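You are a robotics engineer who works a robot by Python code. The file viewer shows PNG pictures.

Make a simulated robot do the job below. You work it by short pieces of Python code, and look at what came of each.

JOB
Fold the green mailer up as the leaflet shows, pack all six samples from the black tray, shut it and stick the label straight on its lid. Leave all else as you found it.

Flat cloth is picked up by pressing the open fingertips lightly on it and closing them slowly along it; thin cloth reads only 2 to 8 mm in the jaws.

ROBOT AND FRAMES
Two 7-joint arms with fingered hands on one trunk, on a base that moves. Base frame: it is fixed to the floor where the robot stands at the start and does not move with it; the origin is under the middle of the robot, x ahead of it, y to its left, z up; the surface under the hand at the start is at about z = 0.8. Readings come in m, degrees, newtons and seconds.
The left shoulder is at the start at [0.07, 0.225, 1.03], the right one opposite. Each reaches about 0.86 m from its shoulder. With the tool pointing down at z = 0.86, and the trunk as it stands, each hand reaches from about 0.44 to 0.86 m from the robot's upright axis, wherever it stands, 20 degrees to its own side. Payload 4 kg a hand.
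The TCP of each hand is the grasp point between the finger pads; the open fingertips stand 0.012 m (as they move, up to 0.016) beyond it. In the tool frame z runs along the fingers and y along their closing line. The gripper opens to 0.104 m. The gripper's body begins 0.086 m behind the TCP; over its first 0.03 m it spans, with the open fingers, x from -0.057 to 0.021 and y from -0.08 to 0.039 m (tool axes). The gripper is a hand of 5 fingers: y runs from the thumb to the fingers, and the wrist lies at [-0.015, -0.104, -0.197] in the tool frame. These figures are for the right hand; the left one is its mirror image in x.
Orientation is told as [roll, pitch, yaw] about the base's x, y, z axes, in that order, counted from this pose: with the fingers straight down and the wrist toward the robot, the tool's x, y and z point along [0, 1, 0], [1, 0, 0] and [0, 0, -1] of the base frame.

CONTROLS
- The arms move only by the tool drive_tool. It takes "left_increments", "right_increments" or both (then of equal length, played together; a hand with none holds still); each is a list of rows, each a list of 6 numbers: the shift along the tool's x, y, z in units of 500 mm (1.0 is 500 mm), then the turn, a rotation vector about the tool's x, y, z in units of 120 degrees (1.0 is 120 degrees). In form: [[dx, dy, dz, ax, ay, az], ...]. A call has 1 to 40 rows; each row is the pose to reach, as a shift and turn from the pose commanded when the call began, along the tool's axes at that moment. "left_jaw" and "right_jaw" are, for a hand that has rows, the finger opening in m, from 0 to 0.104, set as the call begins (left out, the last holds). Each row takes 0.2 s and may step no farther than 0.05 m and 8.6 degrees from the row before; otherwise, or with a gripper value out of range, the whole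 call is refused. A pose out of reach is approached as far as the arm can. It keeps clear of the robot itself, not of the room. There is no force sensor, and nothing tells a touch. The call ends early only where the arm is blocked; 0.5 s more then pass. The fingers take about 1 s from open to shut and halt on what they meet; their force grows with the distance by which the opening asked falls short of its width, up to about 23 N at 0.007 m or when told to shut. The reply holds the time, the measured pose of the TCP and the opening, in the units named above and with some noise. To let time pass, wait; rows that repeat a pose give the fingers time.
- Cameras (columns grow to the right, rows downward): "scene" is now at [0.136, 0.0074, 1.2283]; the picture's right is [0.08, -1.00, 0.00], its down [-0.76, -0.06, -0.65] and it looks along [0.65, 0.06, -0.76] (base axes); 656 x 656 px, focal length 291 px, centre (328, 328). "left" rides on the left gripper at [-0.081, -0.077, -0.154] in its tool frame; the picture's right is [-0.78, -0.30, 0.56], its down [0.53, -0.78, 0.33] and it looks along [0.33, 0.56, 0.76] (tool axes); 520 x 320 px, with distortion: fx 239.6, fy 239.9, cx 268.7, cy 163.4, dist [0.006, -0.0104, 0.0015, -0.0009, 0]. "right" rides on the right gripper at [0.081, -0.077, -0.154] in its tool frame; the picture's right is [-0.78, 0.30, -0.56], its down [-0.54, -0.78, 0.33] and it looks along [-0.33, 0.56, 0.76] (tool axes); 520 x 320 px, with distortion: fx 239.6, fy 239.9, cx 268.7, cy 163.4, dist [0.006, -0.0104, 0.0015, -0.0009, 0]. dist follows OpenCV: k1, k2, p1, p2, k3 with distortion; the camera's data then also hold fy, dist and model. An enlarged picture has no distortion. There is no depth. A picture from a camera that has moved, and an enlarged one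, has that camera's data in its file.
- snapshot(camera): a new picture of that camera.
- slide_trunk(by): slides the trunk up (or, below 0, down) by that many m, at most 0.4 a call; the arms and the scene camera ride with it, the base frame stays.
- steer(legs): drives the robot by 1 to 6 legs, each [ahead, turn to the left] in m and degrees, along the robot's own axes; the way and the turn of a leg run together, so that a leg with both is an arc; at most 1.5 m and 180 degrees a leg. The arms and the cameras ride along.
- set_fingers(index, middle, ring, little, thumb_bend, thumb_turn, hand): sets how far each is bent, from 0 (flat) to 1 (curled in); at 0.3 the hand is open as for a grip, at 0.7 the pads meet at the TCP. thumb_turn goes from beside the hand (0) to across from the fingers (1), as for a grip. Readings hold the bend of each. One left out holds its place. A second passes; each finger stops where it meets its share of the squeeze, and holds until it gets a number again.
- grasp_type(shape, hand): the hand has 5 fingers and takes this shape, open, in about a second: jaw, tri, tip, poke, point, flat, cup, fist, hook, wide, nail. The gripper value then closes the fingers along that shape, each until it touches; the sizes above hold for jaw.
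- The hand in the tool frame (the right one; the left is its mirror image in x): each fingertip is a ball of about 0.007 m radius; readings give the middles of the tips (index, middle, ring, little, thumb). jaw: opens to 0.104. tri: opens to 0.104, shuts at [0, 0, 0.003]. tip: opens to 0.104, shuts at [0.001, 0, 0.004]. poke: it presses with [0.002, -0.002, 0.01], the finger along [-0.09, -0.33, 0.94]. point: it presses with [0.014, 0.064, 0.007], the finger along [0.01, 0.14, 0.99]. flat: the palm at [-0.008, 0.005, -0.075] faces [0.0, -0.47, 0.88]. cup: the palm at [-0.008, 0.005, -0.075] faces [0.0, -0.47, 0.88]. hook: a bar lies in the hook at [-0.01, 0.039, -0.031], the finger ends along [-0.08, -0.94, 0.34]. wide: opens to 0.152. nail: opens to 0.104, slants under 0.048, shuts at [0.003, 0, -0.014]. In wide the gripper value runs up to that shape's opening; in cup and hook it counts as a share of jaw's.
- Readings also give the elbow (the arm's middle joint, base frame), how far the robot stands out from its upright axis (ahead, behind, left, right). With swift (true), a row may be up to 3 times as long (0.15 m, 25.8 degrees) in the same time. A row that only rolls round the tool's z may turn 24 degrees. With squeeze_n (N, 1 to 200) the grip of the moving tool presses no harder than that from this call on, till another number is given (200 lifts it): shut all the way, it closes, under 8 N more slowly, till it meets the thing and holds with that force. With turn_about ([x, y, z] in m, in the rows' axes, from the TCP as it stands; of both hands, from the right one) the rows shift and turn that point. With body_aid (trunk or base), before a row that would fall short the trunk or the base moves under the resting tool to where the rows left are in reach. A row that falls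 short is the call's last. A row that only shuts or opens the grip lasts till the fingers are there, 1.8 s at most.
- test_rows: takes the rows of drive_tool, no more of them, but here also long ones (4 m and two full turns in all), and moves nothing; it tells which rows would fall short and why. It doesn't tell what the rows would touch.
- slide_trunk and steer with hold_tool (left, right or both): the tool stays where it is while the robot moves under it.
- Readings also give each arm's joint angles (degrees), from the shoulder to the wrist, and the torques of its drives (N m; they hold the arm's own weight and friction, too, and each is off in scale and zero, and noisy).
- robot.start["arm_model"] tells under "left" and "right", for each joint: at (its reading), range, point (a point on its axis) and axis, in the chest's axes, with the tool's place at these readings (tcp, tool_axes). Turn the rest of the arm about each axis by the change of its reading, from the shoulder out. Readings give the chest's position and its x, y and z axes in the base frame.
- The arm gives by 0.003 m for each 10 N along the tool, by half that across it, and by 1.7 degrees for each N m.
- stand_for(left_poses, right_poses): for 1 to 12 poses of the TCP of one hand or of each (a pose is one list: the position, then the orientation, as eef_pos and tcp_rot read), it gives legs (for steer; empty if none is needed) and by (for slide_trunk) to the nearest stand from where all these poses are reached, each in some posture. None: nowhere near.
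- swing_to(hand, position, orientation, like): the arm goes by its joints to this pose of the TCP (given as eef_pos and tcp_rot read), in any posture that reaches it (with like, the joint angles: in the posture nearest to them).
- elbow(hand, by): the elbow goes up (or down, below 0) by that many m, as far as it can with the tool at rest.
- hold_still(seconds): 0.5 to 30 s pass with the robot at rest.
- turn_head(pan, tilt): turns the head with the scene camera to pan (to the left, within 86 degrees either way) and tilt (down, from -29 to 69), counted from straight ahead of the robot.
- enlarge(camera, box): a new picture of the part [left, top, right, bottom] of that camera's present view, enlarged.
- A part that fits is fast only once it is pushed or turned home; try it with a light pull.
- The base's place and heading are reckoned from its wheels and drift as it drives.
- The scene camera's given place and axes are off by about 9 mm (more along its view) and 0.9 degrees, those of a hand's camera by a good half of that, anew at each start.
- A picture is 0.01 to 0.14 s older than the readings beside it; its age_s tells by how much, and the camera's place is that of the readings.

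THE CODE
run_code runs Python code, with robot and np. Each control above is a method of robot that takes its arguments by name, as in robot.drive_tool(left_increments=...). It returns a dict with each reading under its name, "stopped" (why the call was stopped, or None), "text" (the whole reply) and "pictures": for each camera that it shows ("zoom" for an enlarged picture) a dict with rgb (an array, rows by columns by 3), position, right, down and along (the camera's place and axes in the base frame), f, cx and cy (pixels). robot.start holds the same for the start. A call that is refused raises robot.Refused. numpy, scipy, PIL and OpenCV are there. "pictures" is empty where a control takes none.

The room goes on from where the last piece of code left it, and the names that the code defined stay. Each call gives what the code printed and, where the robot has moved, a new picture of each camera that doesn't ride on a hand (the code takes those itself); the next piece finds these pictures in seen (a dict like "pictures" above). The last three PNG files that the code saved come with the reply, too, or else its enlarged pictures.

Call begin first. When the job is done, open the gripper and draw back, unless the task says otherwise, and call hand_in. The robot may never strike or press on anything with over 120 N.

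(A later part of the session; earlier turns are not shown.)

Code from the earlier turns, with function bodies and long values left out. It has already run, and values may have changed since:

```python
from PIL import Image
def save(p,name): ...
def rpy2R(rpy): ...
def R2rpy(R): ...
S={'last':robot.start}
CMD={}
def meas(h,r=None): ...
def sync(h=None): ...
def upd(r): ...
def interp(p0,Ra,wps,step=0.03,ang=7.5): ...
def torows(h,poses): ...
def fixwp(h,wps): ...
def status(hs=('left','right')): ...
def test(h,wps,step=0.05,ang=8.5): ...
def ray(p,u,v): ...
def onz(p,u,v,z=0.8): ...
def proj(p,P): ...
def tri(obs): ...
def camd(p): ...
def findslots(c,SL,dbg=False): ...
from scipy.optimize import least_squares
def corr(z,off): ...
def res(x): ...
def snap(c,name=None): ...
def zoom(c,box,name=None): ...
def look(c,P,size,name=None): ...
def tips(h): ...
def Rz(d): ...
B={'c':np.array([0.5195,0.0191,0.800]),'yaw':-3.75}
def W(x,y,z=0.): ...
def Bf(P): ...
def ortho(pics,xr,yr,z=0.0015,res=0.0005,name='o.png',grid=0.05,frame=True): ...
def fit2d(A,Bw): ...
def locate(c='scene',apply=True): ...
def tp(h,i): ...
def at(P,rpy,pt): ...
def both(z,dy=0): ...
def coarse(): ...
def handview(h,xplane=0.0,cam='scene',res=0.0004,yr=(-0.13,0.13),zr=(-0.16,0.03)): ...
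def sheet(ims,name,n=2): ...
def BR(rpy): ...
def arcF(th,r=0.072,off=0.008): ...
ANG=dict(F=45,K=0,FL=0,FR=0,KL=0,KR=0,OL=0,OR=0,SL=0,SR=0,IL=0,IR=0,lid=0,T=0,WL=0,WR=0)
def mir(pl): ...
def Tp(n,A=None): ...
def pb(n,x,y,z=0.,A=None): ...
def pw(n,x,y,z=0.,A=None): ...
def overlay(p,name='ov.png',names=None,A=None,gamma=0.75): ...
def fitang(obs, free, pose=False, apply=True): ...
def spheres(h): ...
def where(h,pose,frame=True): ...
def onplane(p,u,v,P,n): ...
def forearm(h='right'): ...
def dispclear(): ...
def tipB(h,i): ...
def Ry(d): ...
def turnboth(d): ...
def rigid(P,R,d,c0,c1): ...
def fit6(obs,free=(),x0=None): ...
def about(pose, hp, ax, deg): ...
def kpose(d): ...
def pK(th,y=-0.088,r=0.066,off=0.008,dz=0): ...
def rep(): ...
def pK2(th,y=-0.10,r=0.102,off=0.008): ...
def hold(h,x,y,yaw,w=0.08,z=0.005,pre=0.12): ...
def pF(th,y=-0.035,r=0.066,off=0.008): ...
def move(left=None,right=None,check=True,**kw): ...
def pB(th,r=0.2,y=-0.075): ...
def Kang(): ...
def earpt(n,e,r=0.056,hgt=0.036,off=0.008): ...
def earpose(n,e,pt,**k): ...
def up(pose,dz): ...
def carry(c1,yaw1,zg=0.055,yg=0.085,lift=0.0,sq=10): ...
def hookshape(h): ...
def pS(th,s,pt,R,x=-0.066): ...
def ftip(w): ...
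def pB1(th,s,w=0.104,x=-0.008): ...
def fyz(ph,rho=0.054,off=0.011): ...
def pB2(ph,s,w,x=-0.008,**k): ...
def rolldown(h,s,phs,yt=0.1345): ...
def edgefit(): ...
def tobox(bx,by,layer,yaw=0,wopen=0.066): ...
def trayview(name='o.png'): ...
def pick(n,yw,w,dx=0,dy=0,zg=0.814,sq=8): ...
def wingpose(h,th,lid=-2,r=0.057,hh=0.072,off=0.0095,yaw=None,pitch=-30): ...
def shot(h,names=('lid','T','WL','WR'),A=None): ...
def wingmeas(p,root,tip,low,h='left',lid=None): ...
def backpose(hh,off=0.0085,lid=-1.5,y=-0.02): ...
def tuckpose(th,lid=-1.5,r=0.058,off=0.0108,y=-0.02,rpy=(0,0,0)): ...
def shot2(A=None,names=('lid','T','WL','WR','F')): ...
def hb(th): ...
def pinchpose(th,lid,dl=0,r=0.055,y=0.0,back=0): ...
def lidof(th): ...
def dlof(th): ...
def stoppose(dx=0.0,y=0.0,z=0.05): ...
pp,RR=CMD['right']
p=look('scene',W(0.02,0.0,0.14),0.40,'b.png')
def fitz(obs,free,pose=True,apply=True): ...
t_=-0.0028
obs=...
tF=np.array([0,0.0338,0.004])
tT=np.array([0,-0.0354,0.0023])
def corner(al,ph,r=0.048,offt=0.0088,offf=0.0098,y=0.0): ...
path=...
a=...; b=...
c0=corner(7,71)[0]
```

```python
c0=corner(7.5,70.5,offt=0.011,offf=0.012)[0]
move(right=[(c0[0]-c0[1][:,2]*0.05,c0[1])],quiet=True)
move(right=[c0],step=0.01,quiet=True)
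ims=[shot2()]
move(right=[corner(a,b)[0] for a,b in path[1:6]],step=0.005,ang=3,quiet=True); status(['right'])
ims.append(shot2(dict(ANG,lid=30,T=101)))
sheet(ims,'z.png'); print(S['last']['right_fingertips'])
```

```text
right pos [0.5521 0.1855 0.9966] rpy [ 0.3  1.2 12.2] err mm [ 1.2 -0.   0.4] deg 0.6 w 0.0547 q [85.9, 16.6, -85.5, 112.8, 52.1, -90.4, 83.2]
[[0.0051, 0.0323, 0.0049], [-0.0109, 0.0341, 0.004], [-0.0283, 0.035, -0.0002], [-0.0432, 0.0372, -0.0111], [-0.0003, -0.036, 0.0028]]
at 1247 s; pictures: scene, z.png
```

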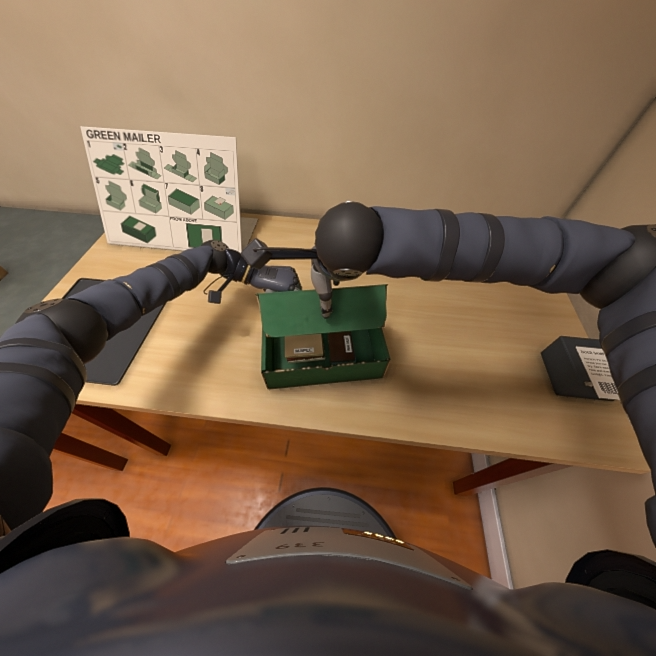

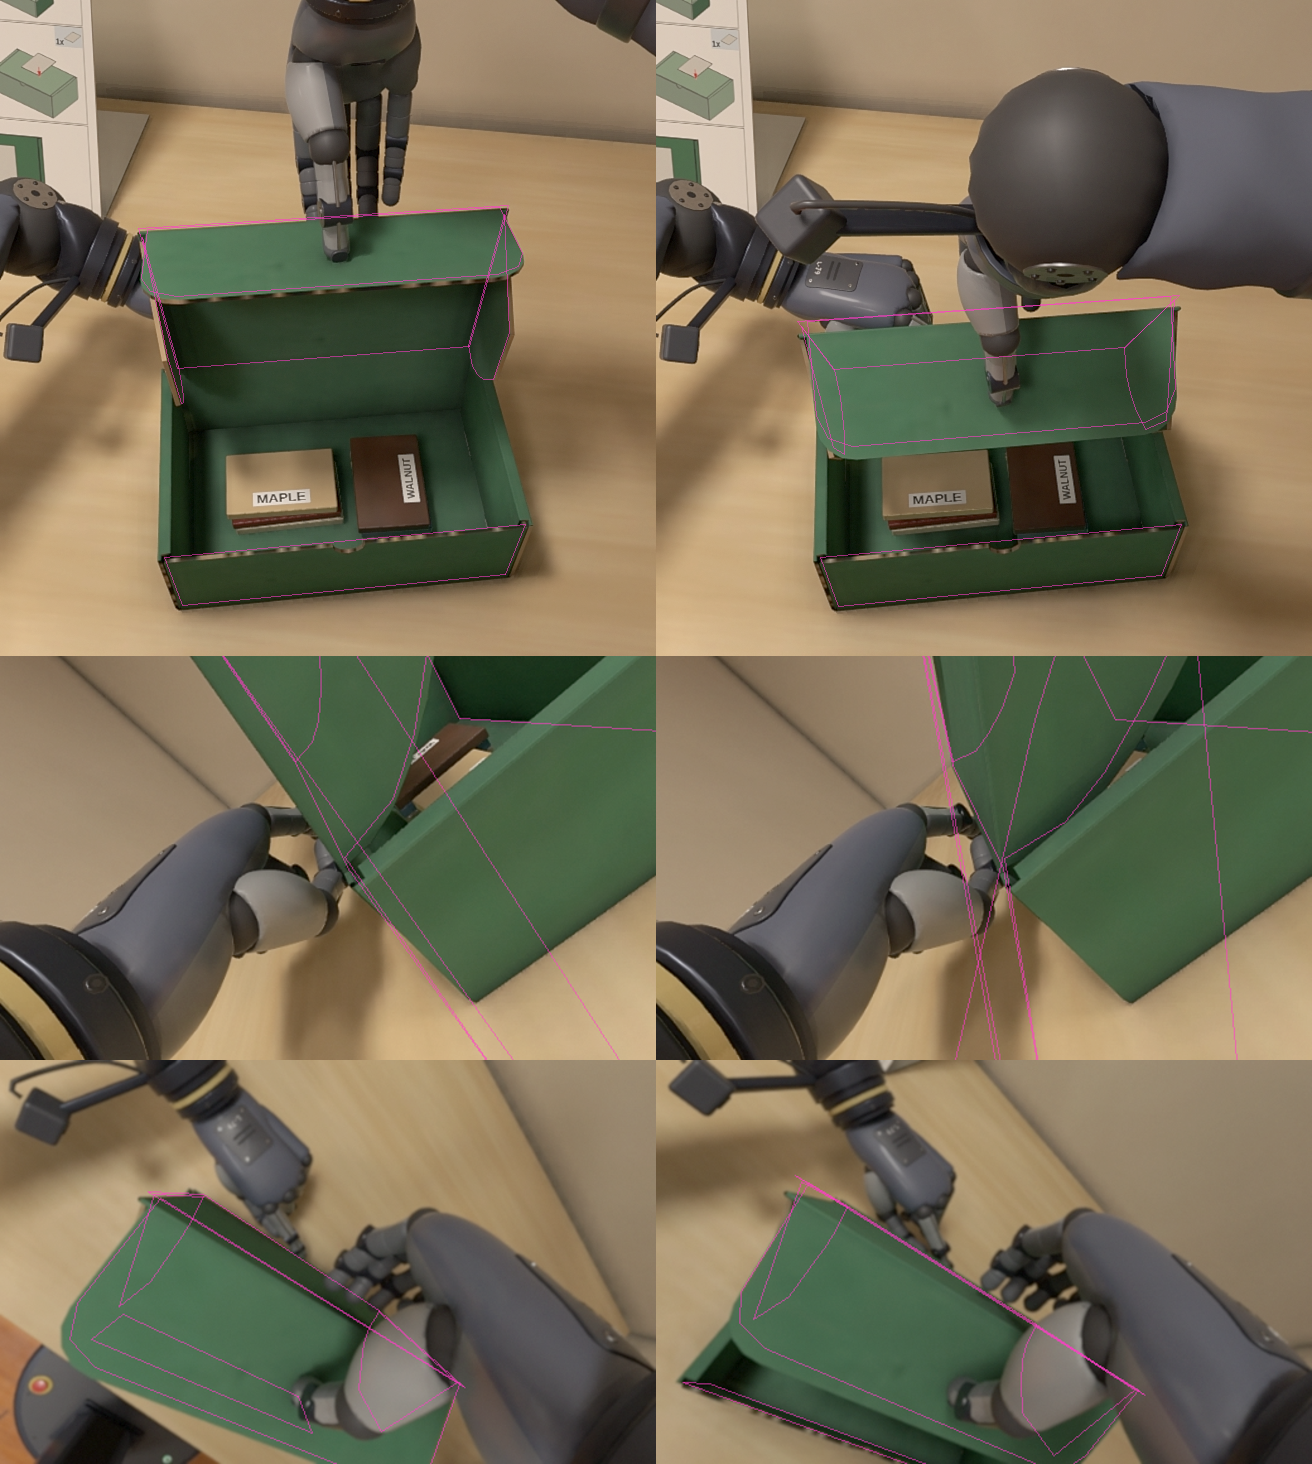

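```python
move(right=[corner(a,b)[0] for a,b in path[6:10]+[(52,108)]],step=0.005,ang=3,quiet=True); status(['right'])
A=dict(ANG,lid=52,T=108)
p=look('scene',W(-0.03,0.0,0.11),0.32); r=snap('right')
sheet([Image.fromarray(p['rgb']),overlay(p,None,('lid','T','F'),A)],'a.png')
sheet([Image.fromarray(r['rgb']).resize((1040,640),Image.LANCZOS),overlay(r,None,('lid','T','F'),A).resize((1040,640),Image.LANCZOS)],'r.png',1)
```

```text
right pos [0.5193 0.1782 0.953 ] rpy [  0.1 -20.3  11.9] err mm [-0.8 -0.7  0.9] deg 0.3 w 0.0554 q [80.2, 16.4, -101.1, 128.0, 18.0, -97.5, 100.9]
at 1251 s; pictures: scene, a.png, r.png
```

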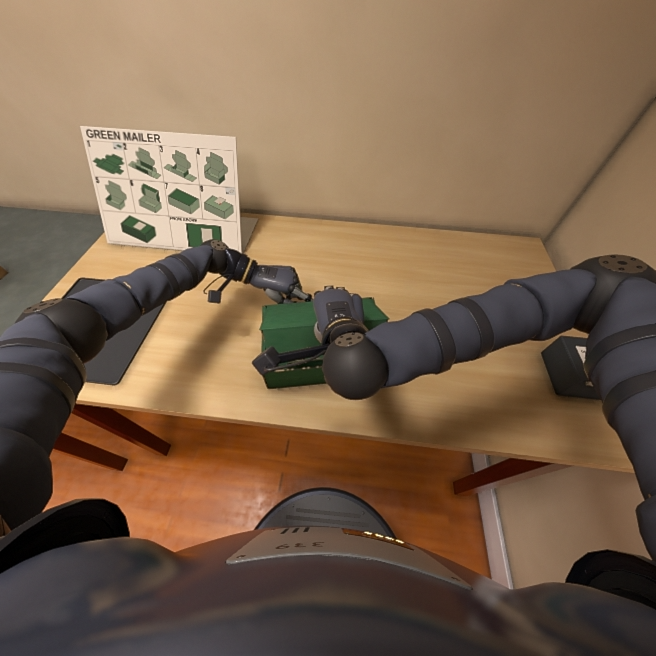

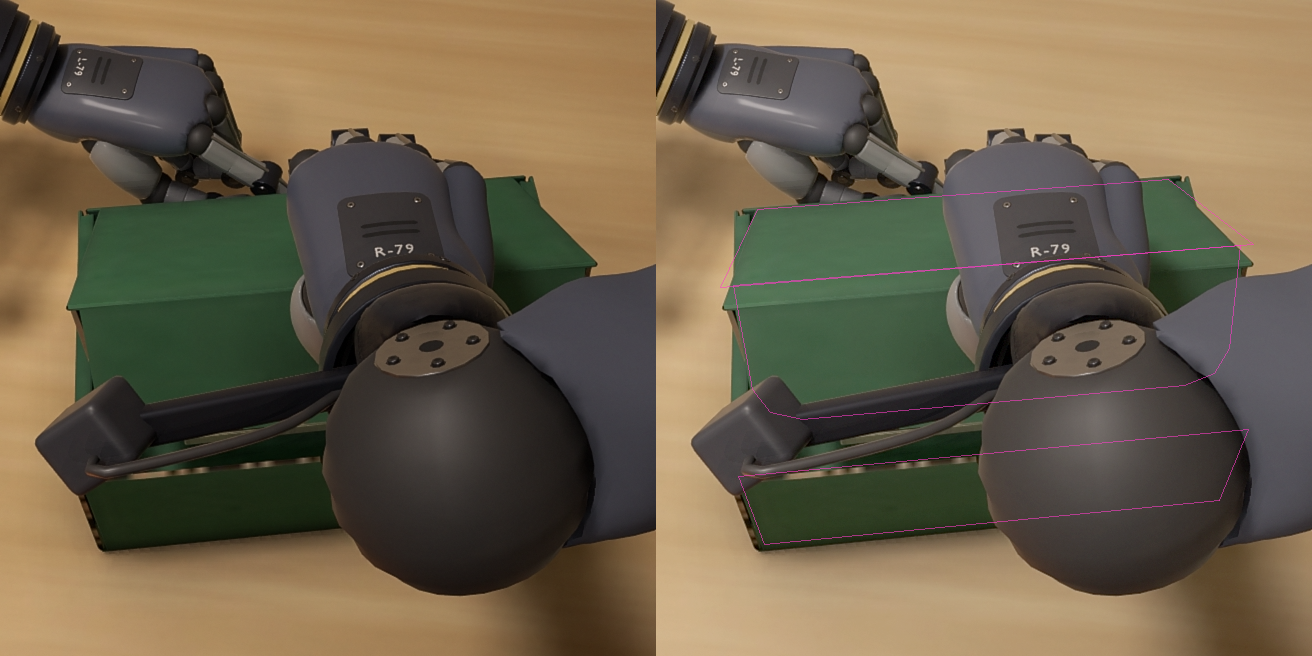

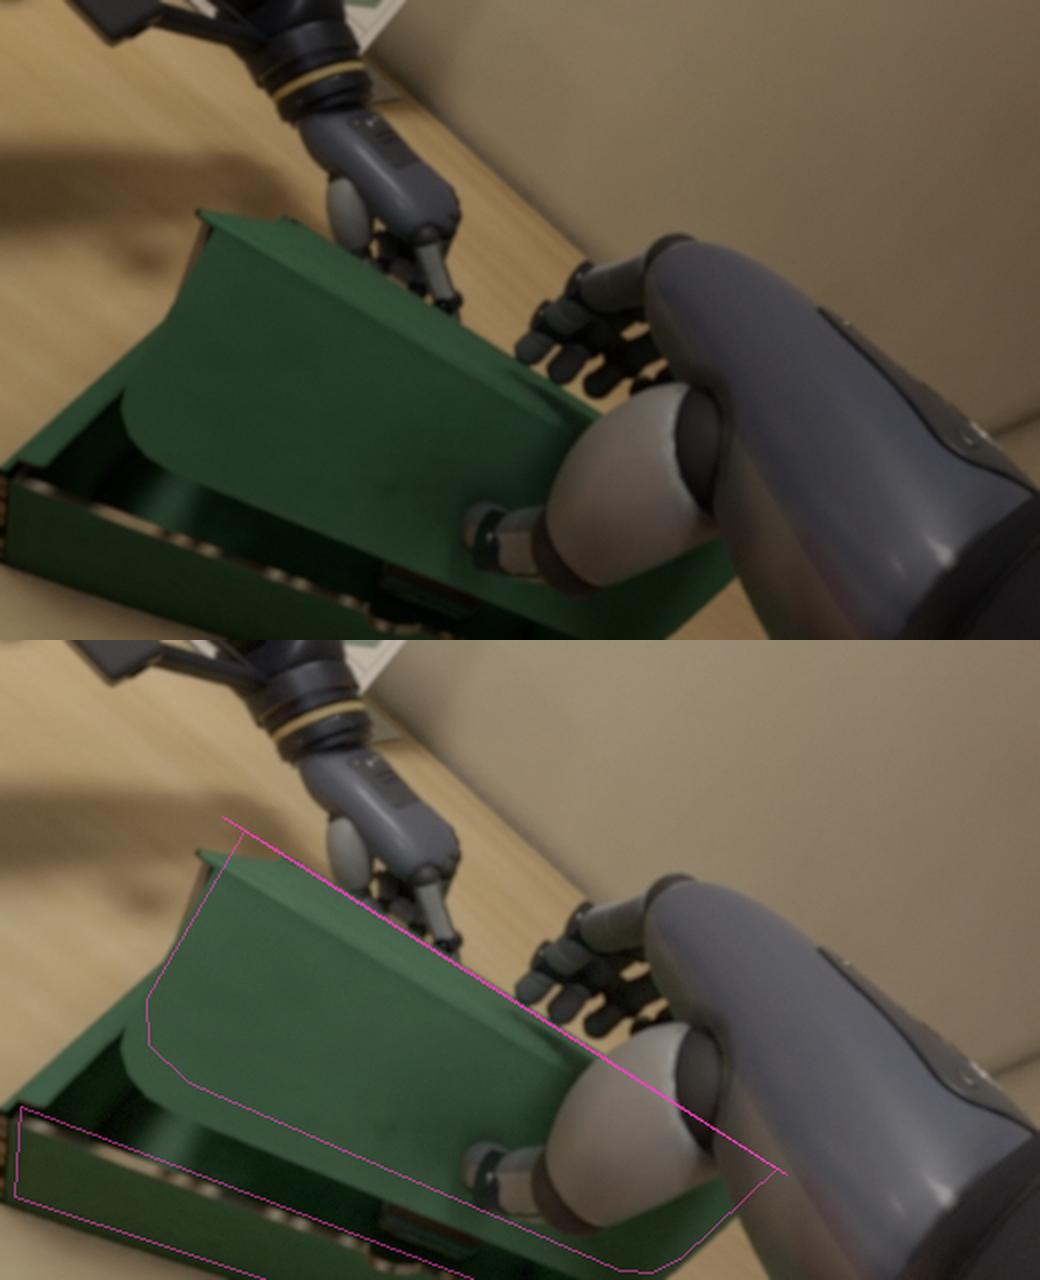

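```python
ANG.update(lid=56,T=108)
obs=[(p,'lid',(0.3225,0.1175,t_),(68,306)),(p,'lid',(0.3225,-0.1175,t_),(597,265)),(r,'lid',(0.3225,0.1175,t_),(197/2,212/2)),(r,'T',(0.398,0.09,t_),(163/2,468/2)),(r,'T',(0.378,0.11,t_),(122/2,405/2))]
fitz(obs,['lid','T'],pose=False)
print(pb('T',0.398,0,t_),tipB('right',4),tipB('right',0),tipB('right',1))
print('wall top inner edge',Bf(onz(r,105/2,503/2,0.8825)),Bf(onz(r,300/2,574/2,0.8825)),Bf(onz(p,240,459,0.8825)))
X=[Bf(onz(r,u/2,v/2,0.8+pb('T',0.398,0,t_)[2])) for u,v in ((250,507),(420,574))]; print('tip',X)
overlay(r,None,('lid','T','F')).resize((1040,640),Image.LANCZOS).save('r.png')
```

```text
{'lid': np.float64(56.5), 'T': np.float64(106.4)} res mm [-2.4  1.4  1.9  0.4 -1.5 -1.9  1.   2.2 -0.1 -2.4] [0.5556 0.1865 0.8   ] 12.05
[-0.0764  0.      0.0981] [-0.07   -0.0008  0.1379] [-0.0052  0.0045  0.1596] [-0.0039 -0.0115  0.1611]
wall top inner edge [-0.0834  0.1     0.0825] [-0.0825  0.0382  0.0825] [-0.081   0.0489  0.0825]
tip [array([-0.0756,  0.0646,  0.0981]), array([-0.0746,  0.0016,  0.0981])]
at 1251 s; pictures: r.png
```

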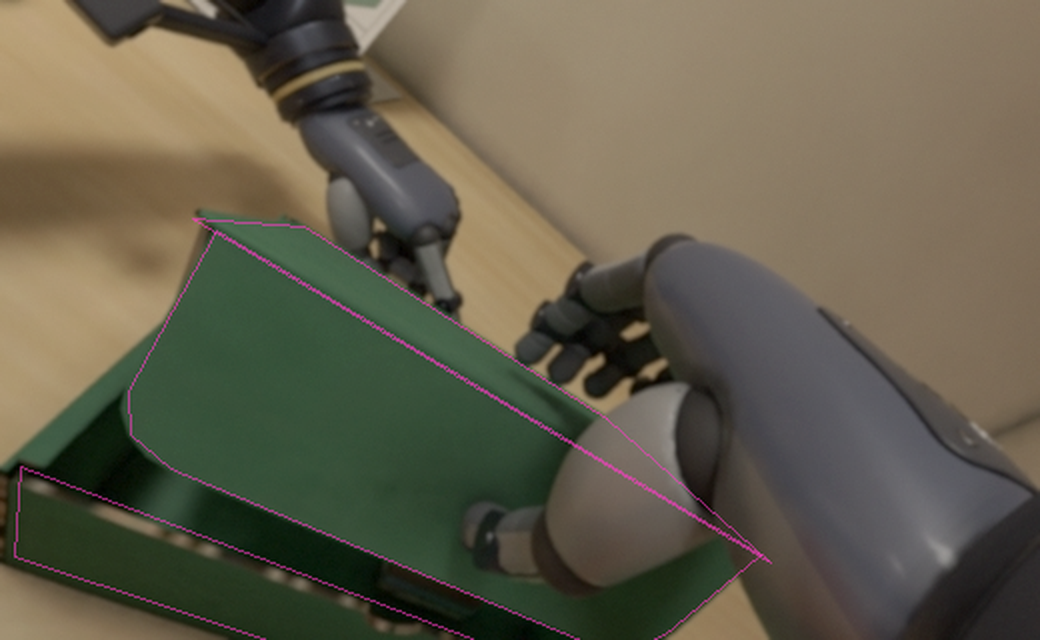

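```python
move(right=[corner(a,b)[0] for a,b in [(55,108.5),(58,108.5)]],step=0.004,ang=2,quiet=True); status(['right'])
r1=snap('right')
move(right=[corner(a,b)[0] for a,b in [(61,108.5),(64,108)]],step=0.004,ang=2,quiet=True); status(['right'])
r=snap('right'); p=look('scene',W(-0.03,0.0,0.11),0.32,'a.png')
sheet([Image.fromarray((255*(i['rgb']/255.)**0.7).astype(np.uint8)).resize((1040,640),Image.LANCZOS) for i in (r1,r)],'r.png',1); print(tipB('right',4),tipB('right',1))
```

```text
right pos [0.513  0.1766 0.9381] rpy [  0.1 -26.1  12.1] err mm [-1.  -1.  -1.1] deg 0.4 w 0.0528 q [78.4, 15.2, -107.6, 129.1, 7.5, -100.3, 105.1]
right pos [0.5077 0.1759 0.9254] rpy [  0.  -32.2  11.8] err mm [-0.7 -0.5 -0.8] deg 0.5 w 0.0534 q [75.9, 13.5, -113.4, 128.7, -2.9, -104.1, 107.9]
[-0.0774 -0.0001  0.1052] [-0.0181 -0.0114  0.1402]
at 1253 s; pictures: scene, a.png, r.png
```

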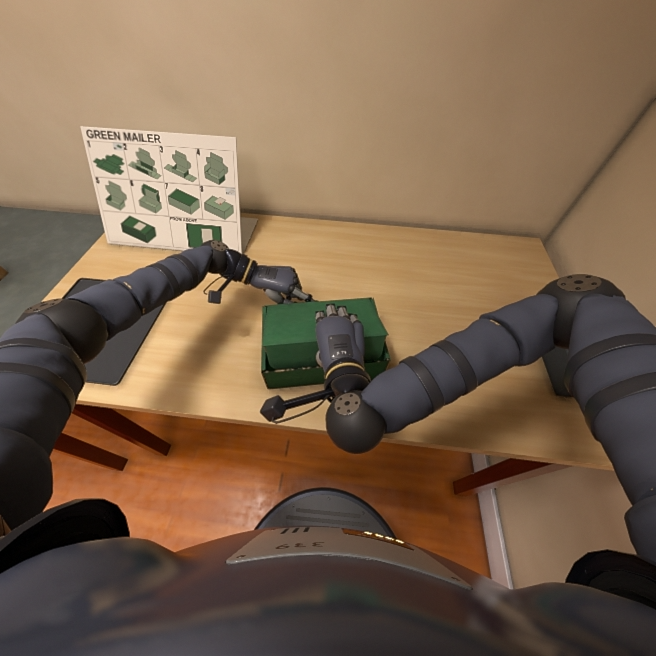

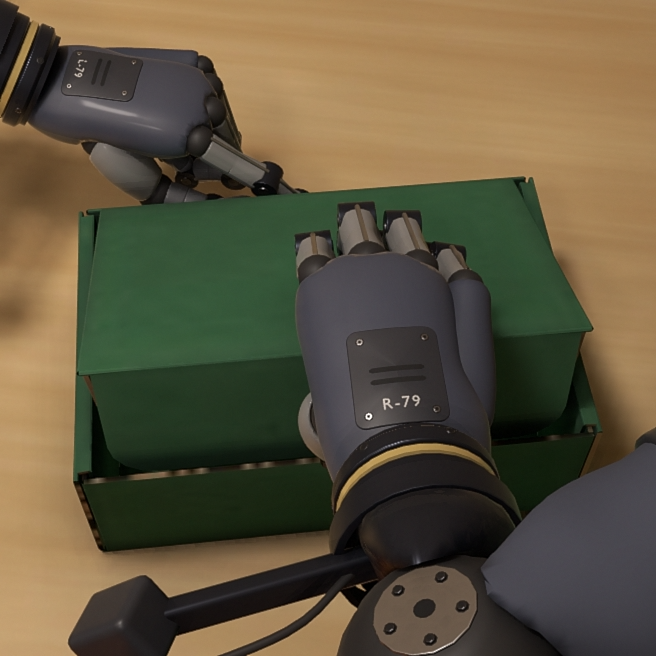

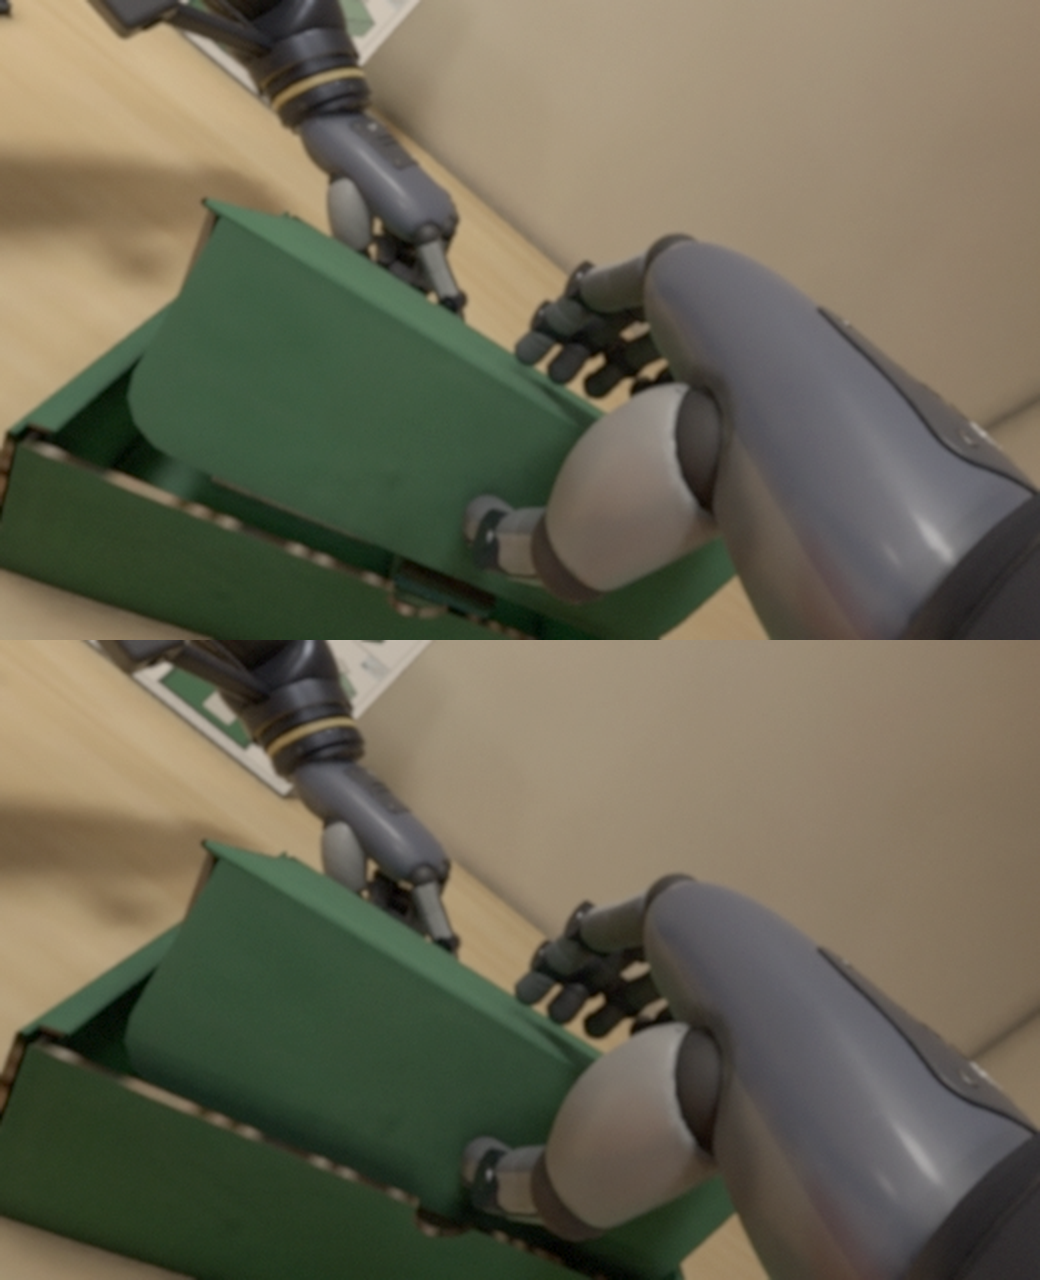

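```python
move(right=[corner(68,106.5)[0]],step=0.004,ang=2,quiet=True); status(['right'])
upd(robot.set_fingers(thumb_bend=0.25,hand='right')); print(S['last']['right_fingertips'])
r1=snap('right')
def lidpose(al,pitch,a=0.04,off=0.0108,y=0.0):
    return at(pw('lid',0.3215-a,y,-off,dict(ANG,lid=al)),BR([0,pitch,0]),tF)
move(right=[lidpose(al,pt) for al,pt in ((71,-35),(75,-31),(79,-26),(83,-21))],step=0.004,ang=3,quiet=True); status(['right'])
r=snap('right'); p=look('scene',W(-0.03,0.0,0.09),0.32,'a.png')
sheet([Image.fromarray((255*(i['rgb']/255.)**0.7).astype(np.uint8)).resize((1040,640),Image.LANCZOS) for i in (r1,r)],'r.png',1); print(tipB('right',4),tipB('right',1),S['last']['right_fingertips'])
```

```text
right pos [0.5031 0.1756 0.9173] rpy [ -0.3 -36.5  11.8] err mm [-1.3  0.  -0.2] deg 0.6 w 0.0542 q [72.8, 12.6, -117.0, 127.2, -11.0, -106.4, 108.6]
[[0.0059, 0.0343, 0.004], [-0.0109, 0.0341, 0.004], [-0.0283, 0.035, -0.0002], [-0.0432, 0.0372, -0.0111], [-0.0058, -0.0661, -0.0007]]
right pos [0.4902 0.1702 0.8993] rpy [  0.  -20.8  11.9] err mm [ 1.4 -2.1 -0.5] deg 0.2 w 0.0847 q [72.6, 15.9, -108.7, 128.9, 6.7, -100.1, 104.7]
[-0.1294 -0.0079  0.0765] [-0.0335 -0.0133  0.1078] [[0.0059, 0.0343, 0.004], [-0.0109, 0.0347, 0.0041], [-0.0283, 0.035, -0.0002], [-0.0432, 0.0372, -0.0111], [-0.0058, -0.0661, -0.0007]]
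at 1258 s; pictures: scene, a.png, r.png
```

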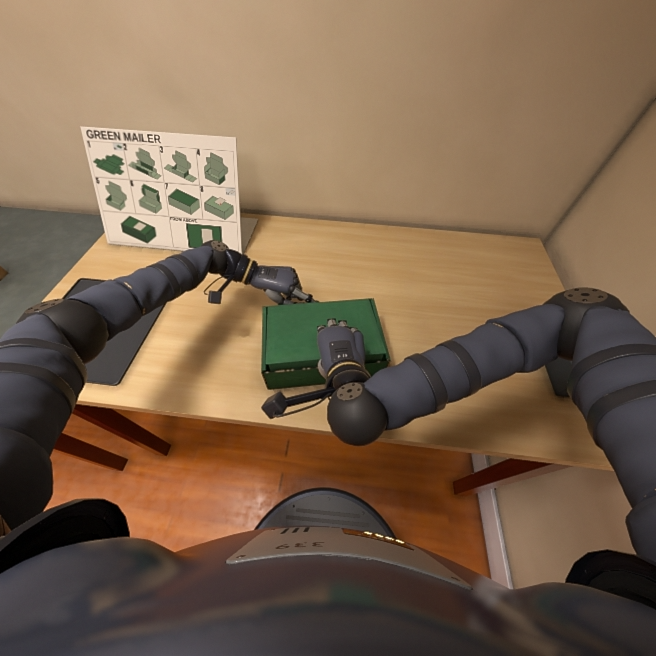

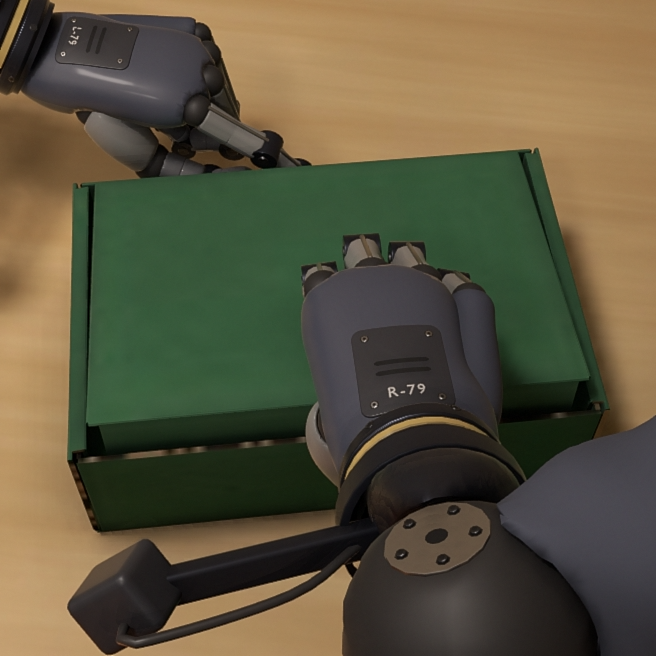

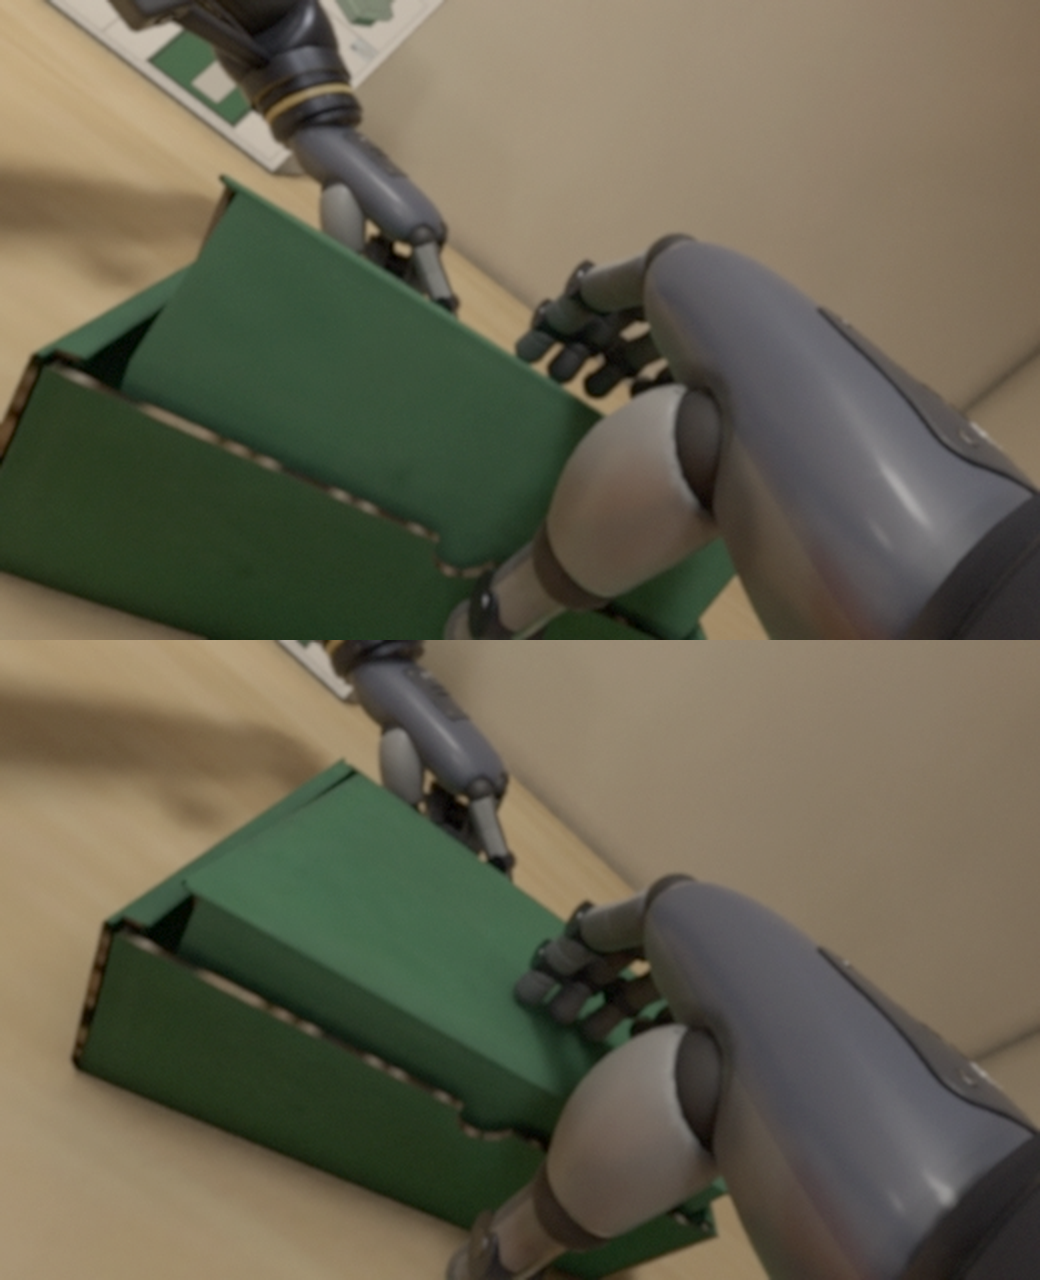

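```python
for al in (86,88,89.5,90.5,91.5):
    move(right=[lidpose(al,-18)],step=0.003,ang=3,quiet=True)
    print(al,np.round((meas('right')[0]-CMD['right'][0])*1000,1),[tipB('right',i)[2].round(4) for i in (0,1,2)],S['last']['right_joint torques'])
r=snap('right'); p=look('scene',W(-0.03,0.0,0.09),0.32,'a.png')
Image.fromarray((255*(r['rgb']/255.)**0.7).astype(np.uint8)).resize((1040,640),Image.LANCZOS).save('r.png')
```

```text
86 [-0.9 -2.1 -0.3] [np.float64(0.1018), np.float64(0.1018), np.float64(0.106)] [12.14, -0.01, 5.04, 2.19, -0.55, 0.09, -0.06]
88 [ 1.1 -1.5 -1.2] [np.float64(0.0969), np.float64(0.0969), np.float64(0.1011)] [12.08, -0.12, 4.91, 2.06, -0.72, 0.09, -0.04]
89.5 [ 0.4 -2.2 -1.2] [np.float64(0.0937), np.float64(0.0937), np.float64(0.0979)] [11.9, -0.83, 4.96, 2.21, -0.65, -0.13, -0.04]
90.5 [ 0.2 -0.7 -2.4] [np.float64(0.0904), np.float64(0.0904), np.float64(0.0946)] [11.85, -0.59, 4.9, 2.18, -0.68, 0.02, -0.02]
91.5 [ 0.5 -0.6 -0.6] [np.float64(0.0902), np.float64(0.0902), np.float64(0.0944)] [11.91, -0.22, 4.84, 2.05, -0.74, 0.04, -0.03]
at 1261 s; pictures: scene, a.png, r.png
```

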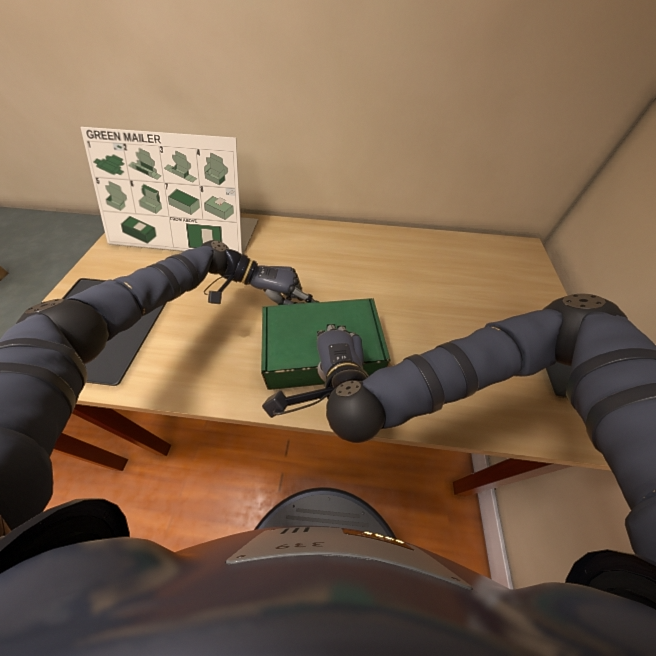

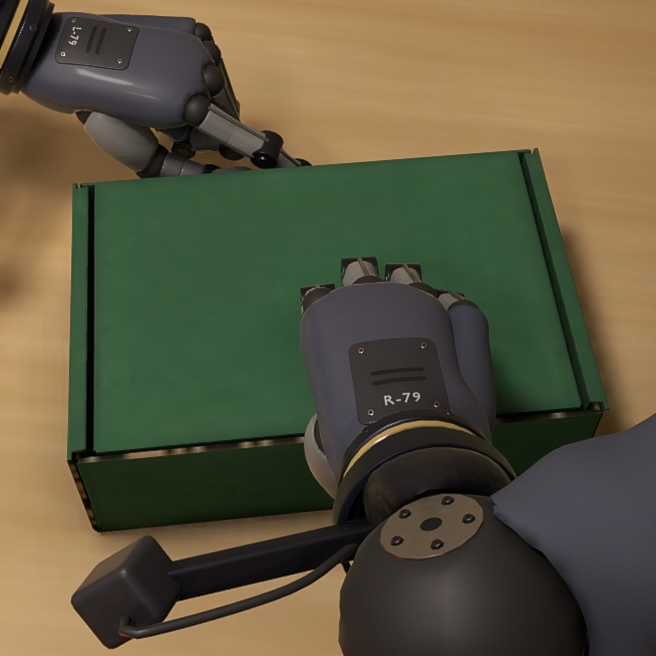

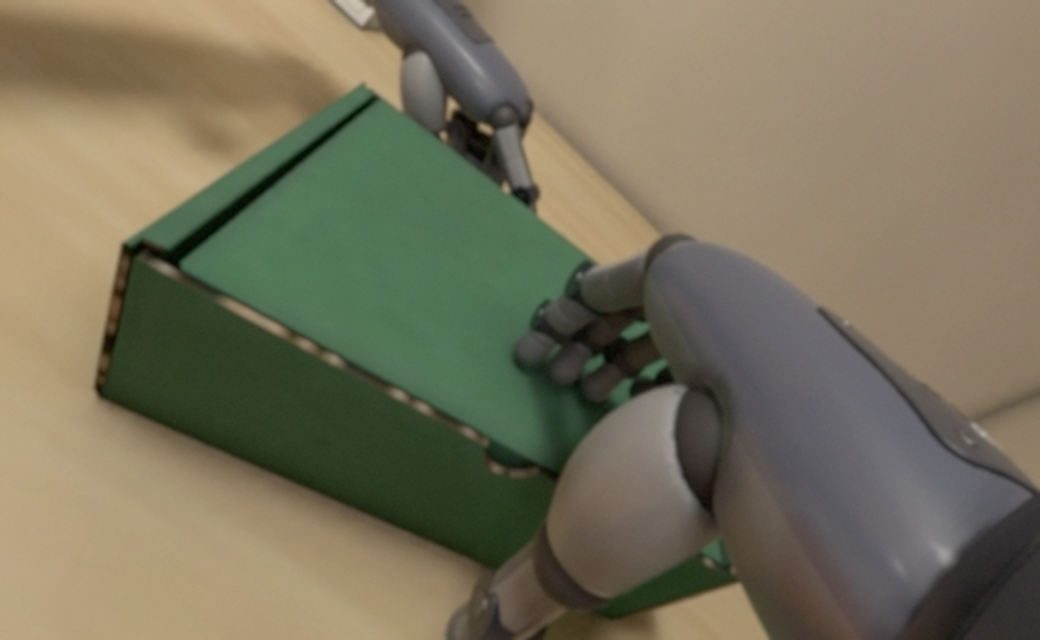

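```python
for al in (92.5,93.5):
    move(right=[lidpose(al,-18)],step=0.003,ang=3,quiet=True)
    print(al,np.round((meas('right')[0]-CMD['right'][0])*1000,1),[tipB('right',i)[2].round(4) for i in (0,1,2)],S['last']['right_joint torques'])
r1=snap('right')
move(right=[CMD['right'][0]+[0,0,0.02]],step=0.003,quiet=True)
upd(robot.hold_still(seconds=2))
r=snap('right'); p=look('scene',W(-0.03,0.0,0.09),0.32,'a.png')
sheet([Image.fromarray((255*(i['rgb']/255.)**0.7).astype(np.uint8)).resize((1040,640),Image.LANCZOS) for i in (r1,r)],'r.png',1)
```

```text
92.5 [ 0.6 -0.3  1.2] [np.float64(0.09), np.float64(0.0907), np.float64(0.0942)] [11.32, -0.19, 4.39, 1.89, -0.45, 0.12, -0.02]
93.5 [ 0.8 -1.2  1.8] [np.float64(0.0886), np.float64(0.0893), np.float64(0.0927)] [10.38, -0.88, 3.55, 1.62, -0.03, 0.13, -0.04]
at 1266 s; pictures: scene, a.png, r.png
```

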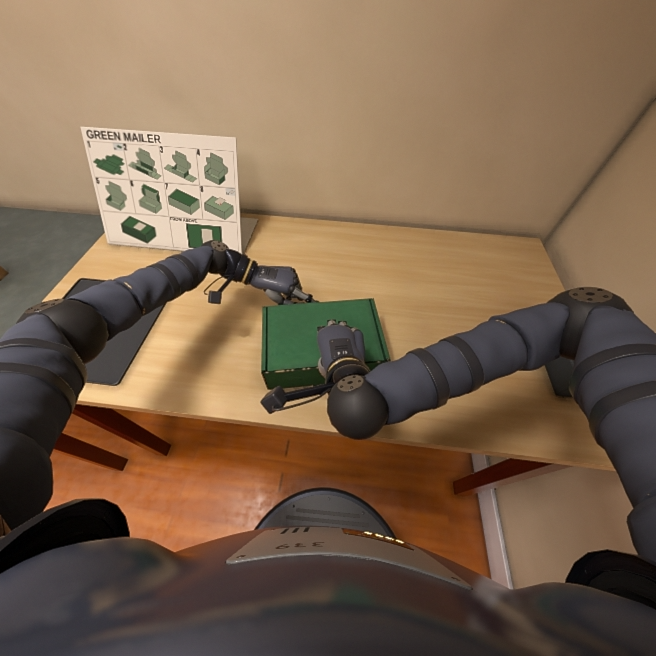

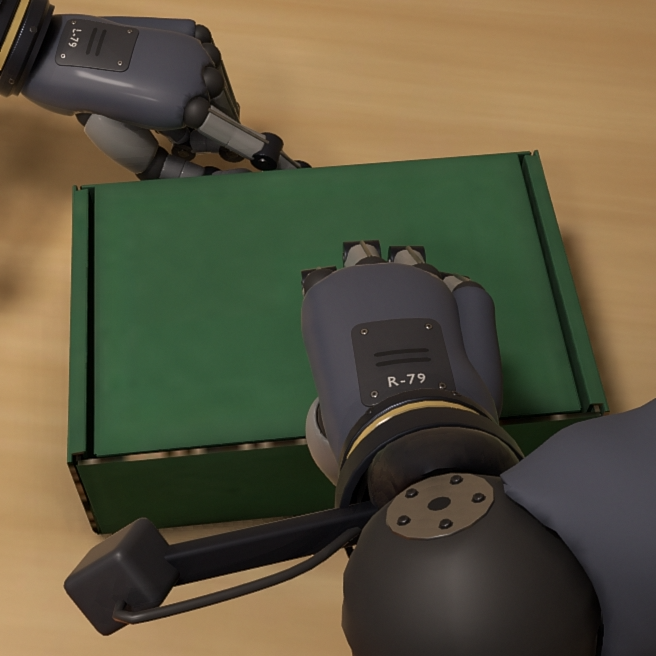

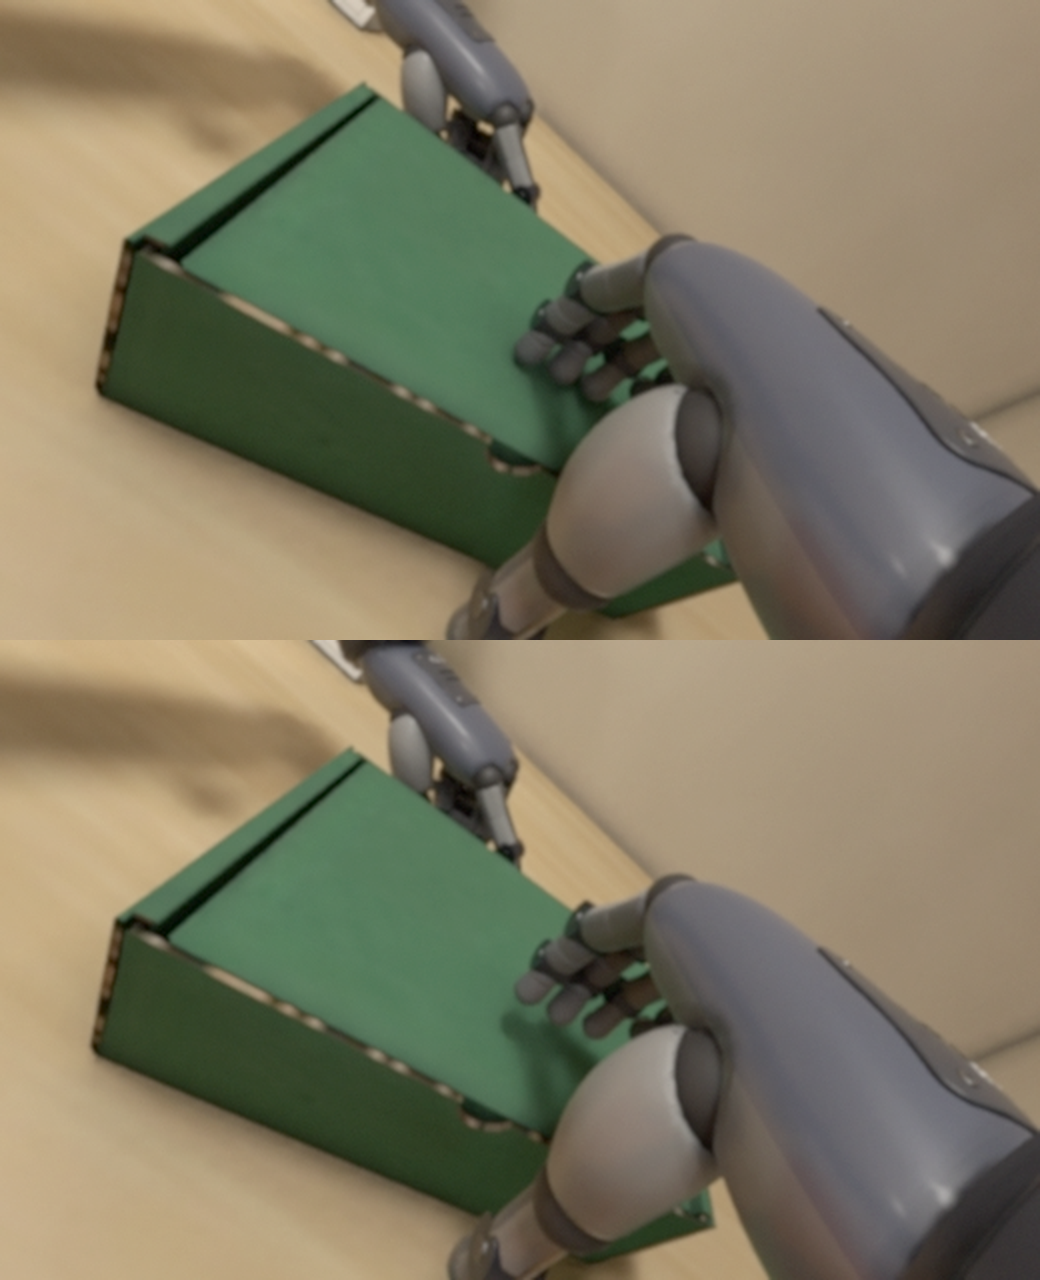

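```python
ANG.update(lid=91.5,T=89,F=89)
move(left=[stoppose(0.02),stoppose(0.02,0.16,0.10)],right=[CMD['right'][0]+[0,0,0.05]],step=0.02,quiet=True)
move(left=[([0.52,0.52,0.98],[0,-25,-70])],right=[([0.53,-0.05,0.98],[0,-10,25])],quiet=True)
upd(robot.grasp_type(shape='tri',hand='right'))
upd(robot.hold_still(seconds=15))
p=look('scene',W(0,0.0,0.07),0.32,'a.png'); Pshut=p
q=look('left',W(0,0,0.06),0.25); Image.fromarray(q['rgb']).resize((1040,640),Image.LANCZOS).save('l.png')
upd(robot.turn_head(pan=-45,tilt=50))
Ls=look('scene',[0.53,-0.39,0.86],0.22,'b.png')
```

```text
at 1290 s; pictures: scene, a.png, l.png, b.png
```

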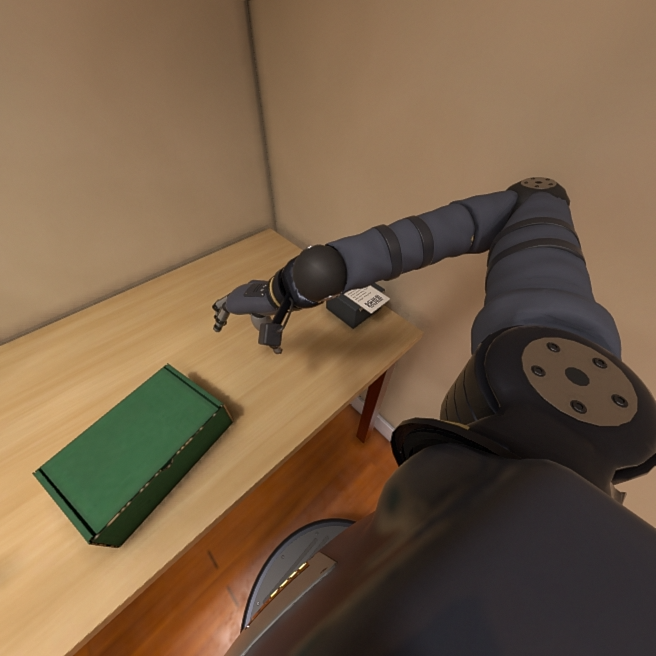

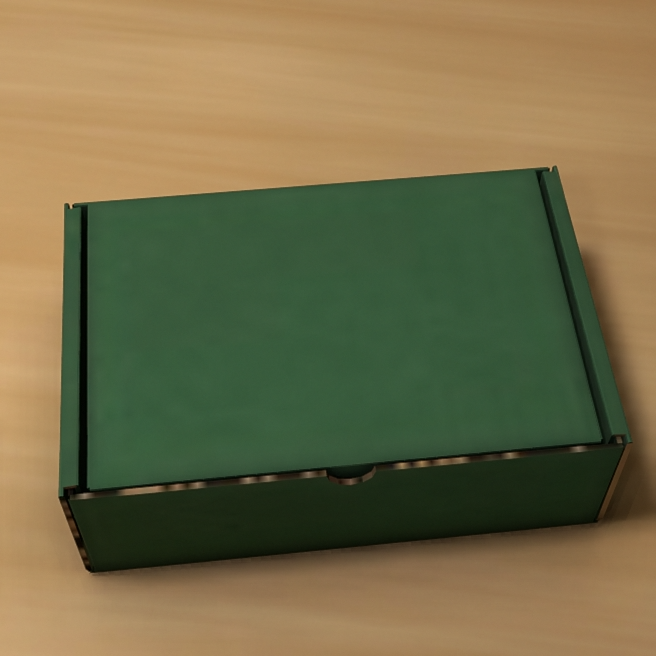

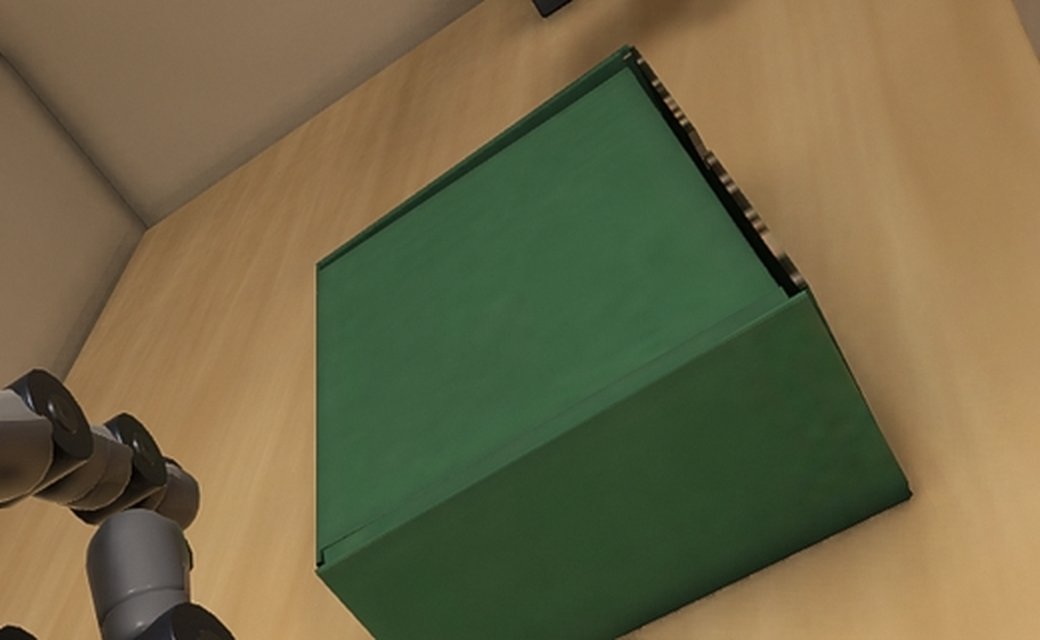

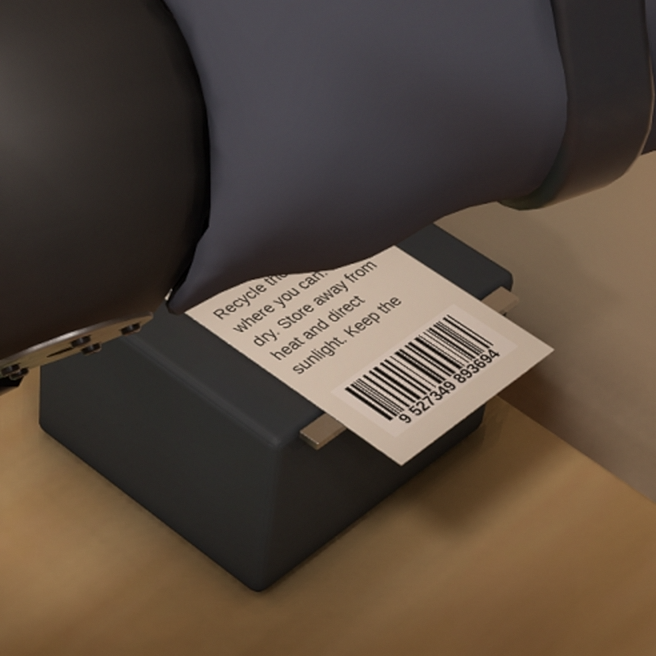

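```python
move(right=[([0.60,0.02,0.97],[0,-20,40])],quiet=True)
Ls=look('scene',[0.53,-0.39,0.87],0.2,'b.png')
w=[([0.55,-0.15,0.98],[0,-10,0]),([0.53,-0.30,0.98],[0,-10,-30])]
print(test('right',w)[:200]); move(right=w); print(S['last']['right_elbow'])
Lr=snap('right','r.png')
```

```text
every row is in reach
right fingertips at the last pose, as now bent (base frame): [[0.583, -0.323, 0.987], [0.575, -0.339, 0.986], [0.501, -0.314, 1.033], [0.495, -0.323, 1.039], [0.479, -0.272, 0.96
right pos [ 0.5289 -0.2992  0.9785] rpy [ -0.3  -9.7 -30.3] err mm [-1.1  0.8 -1.5] deg 0.5 w 0.0974 q [83.3, 94.3, -91.9, 131.7, 38.5, -70.3, 79.9]
[0.1512, -0.4192, 1.1921]
at 1297 s; pictures: scene, b.png, r.png
```

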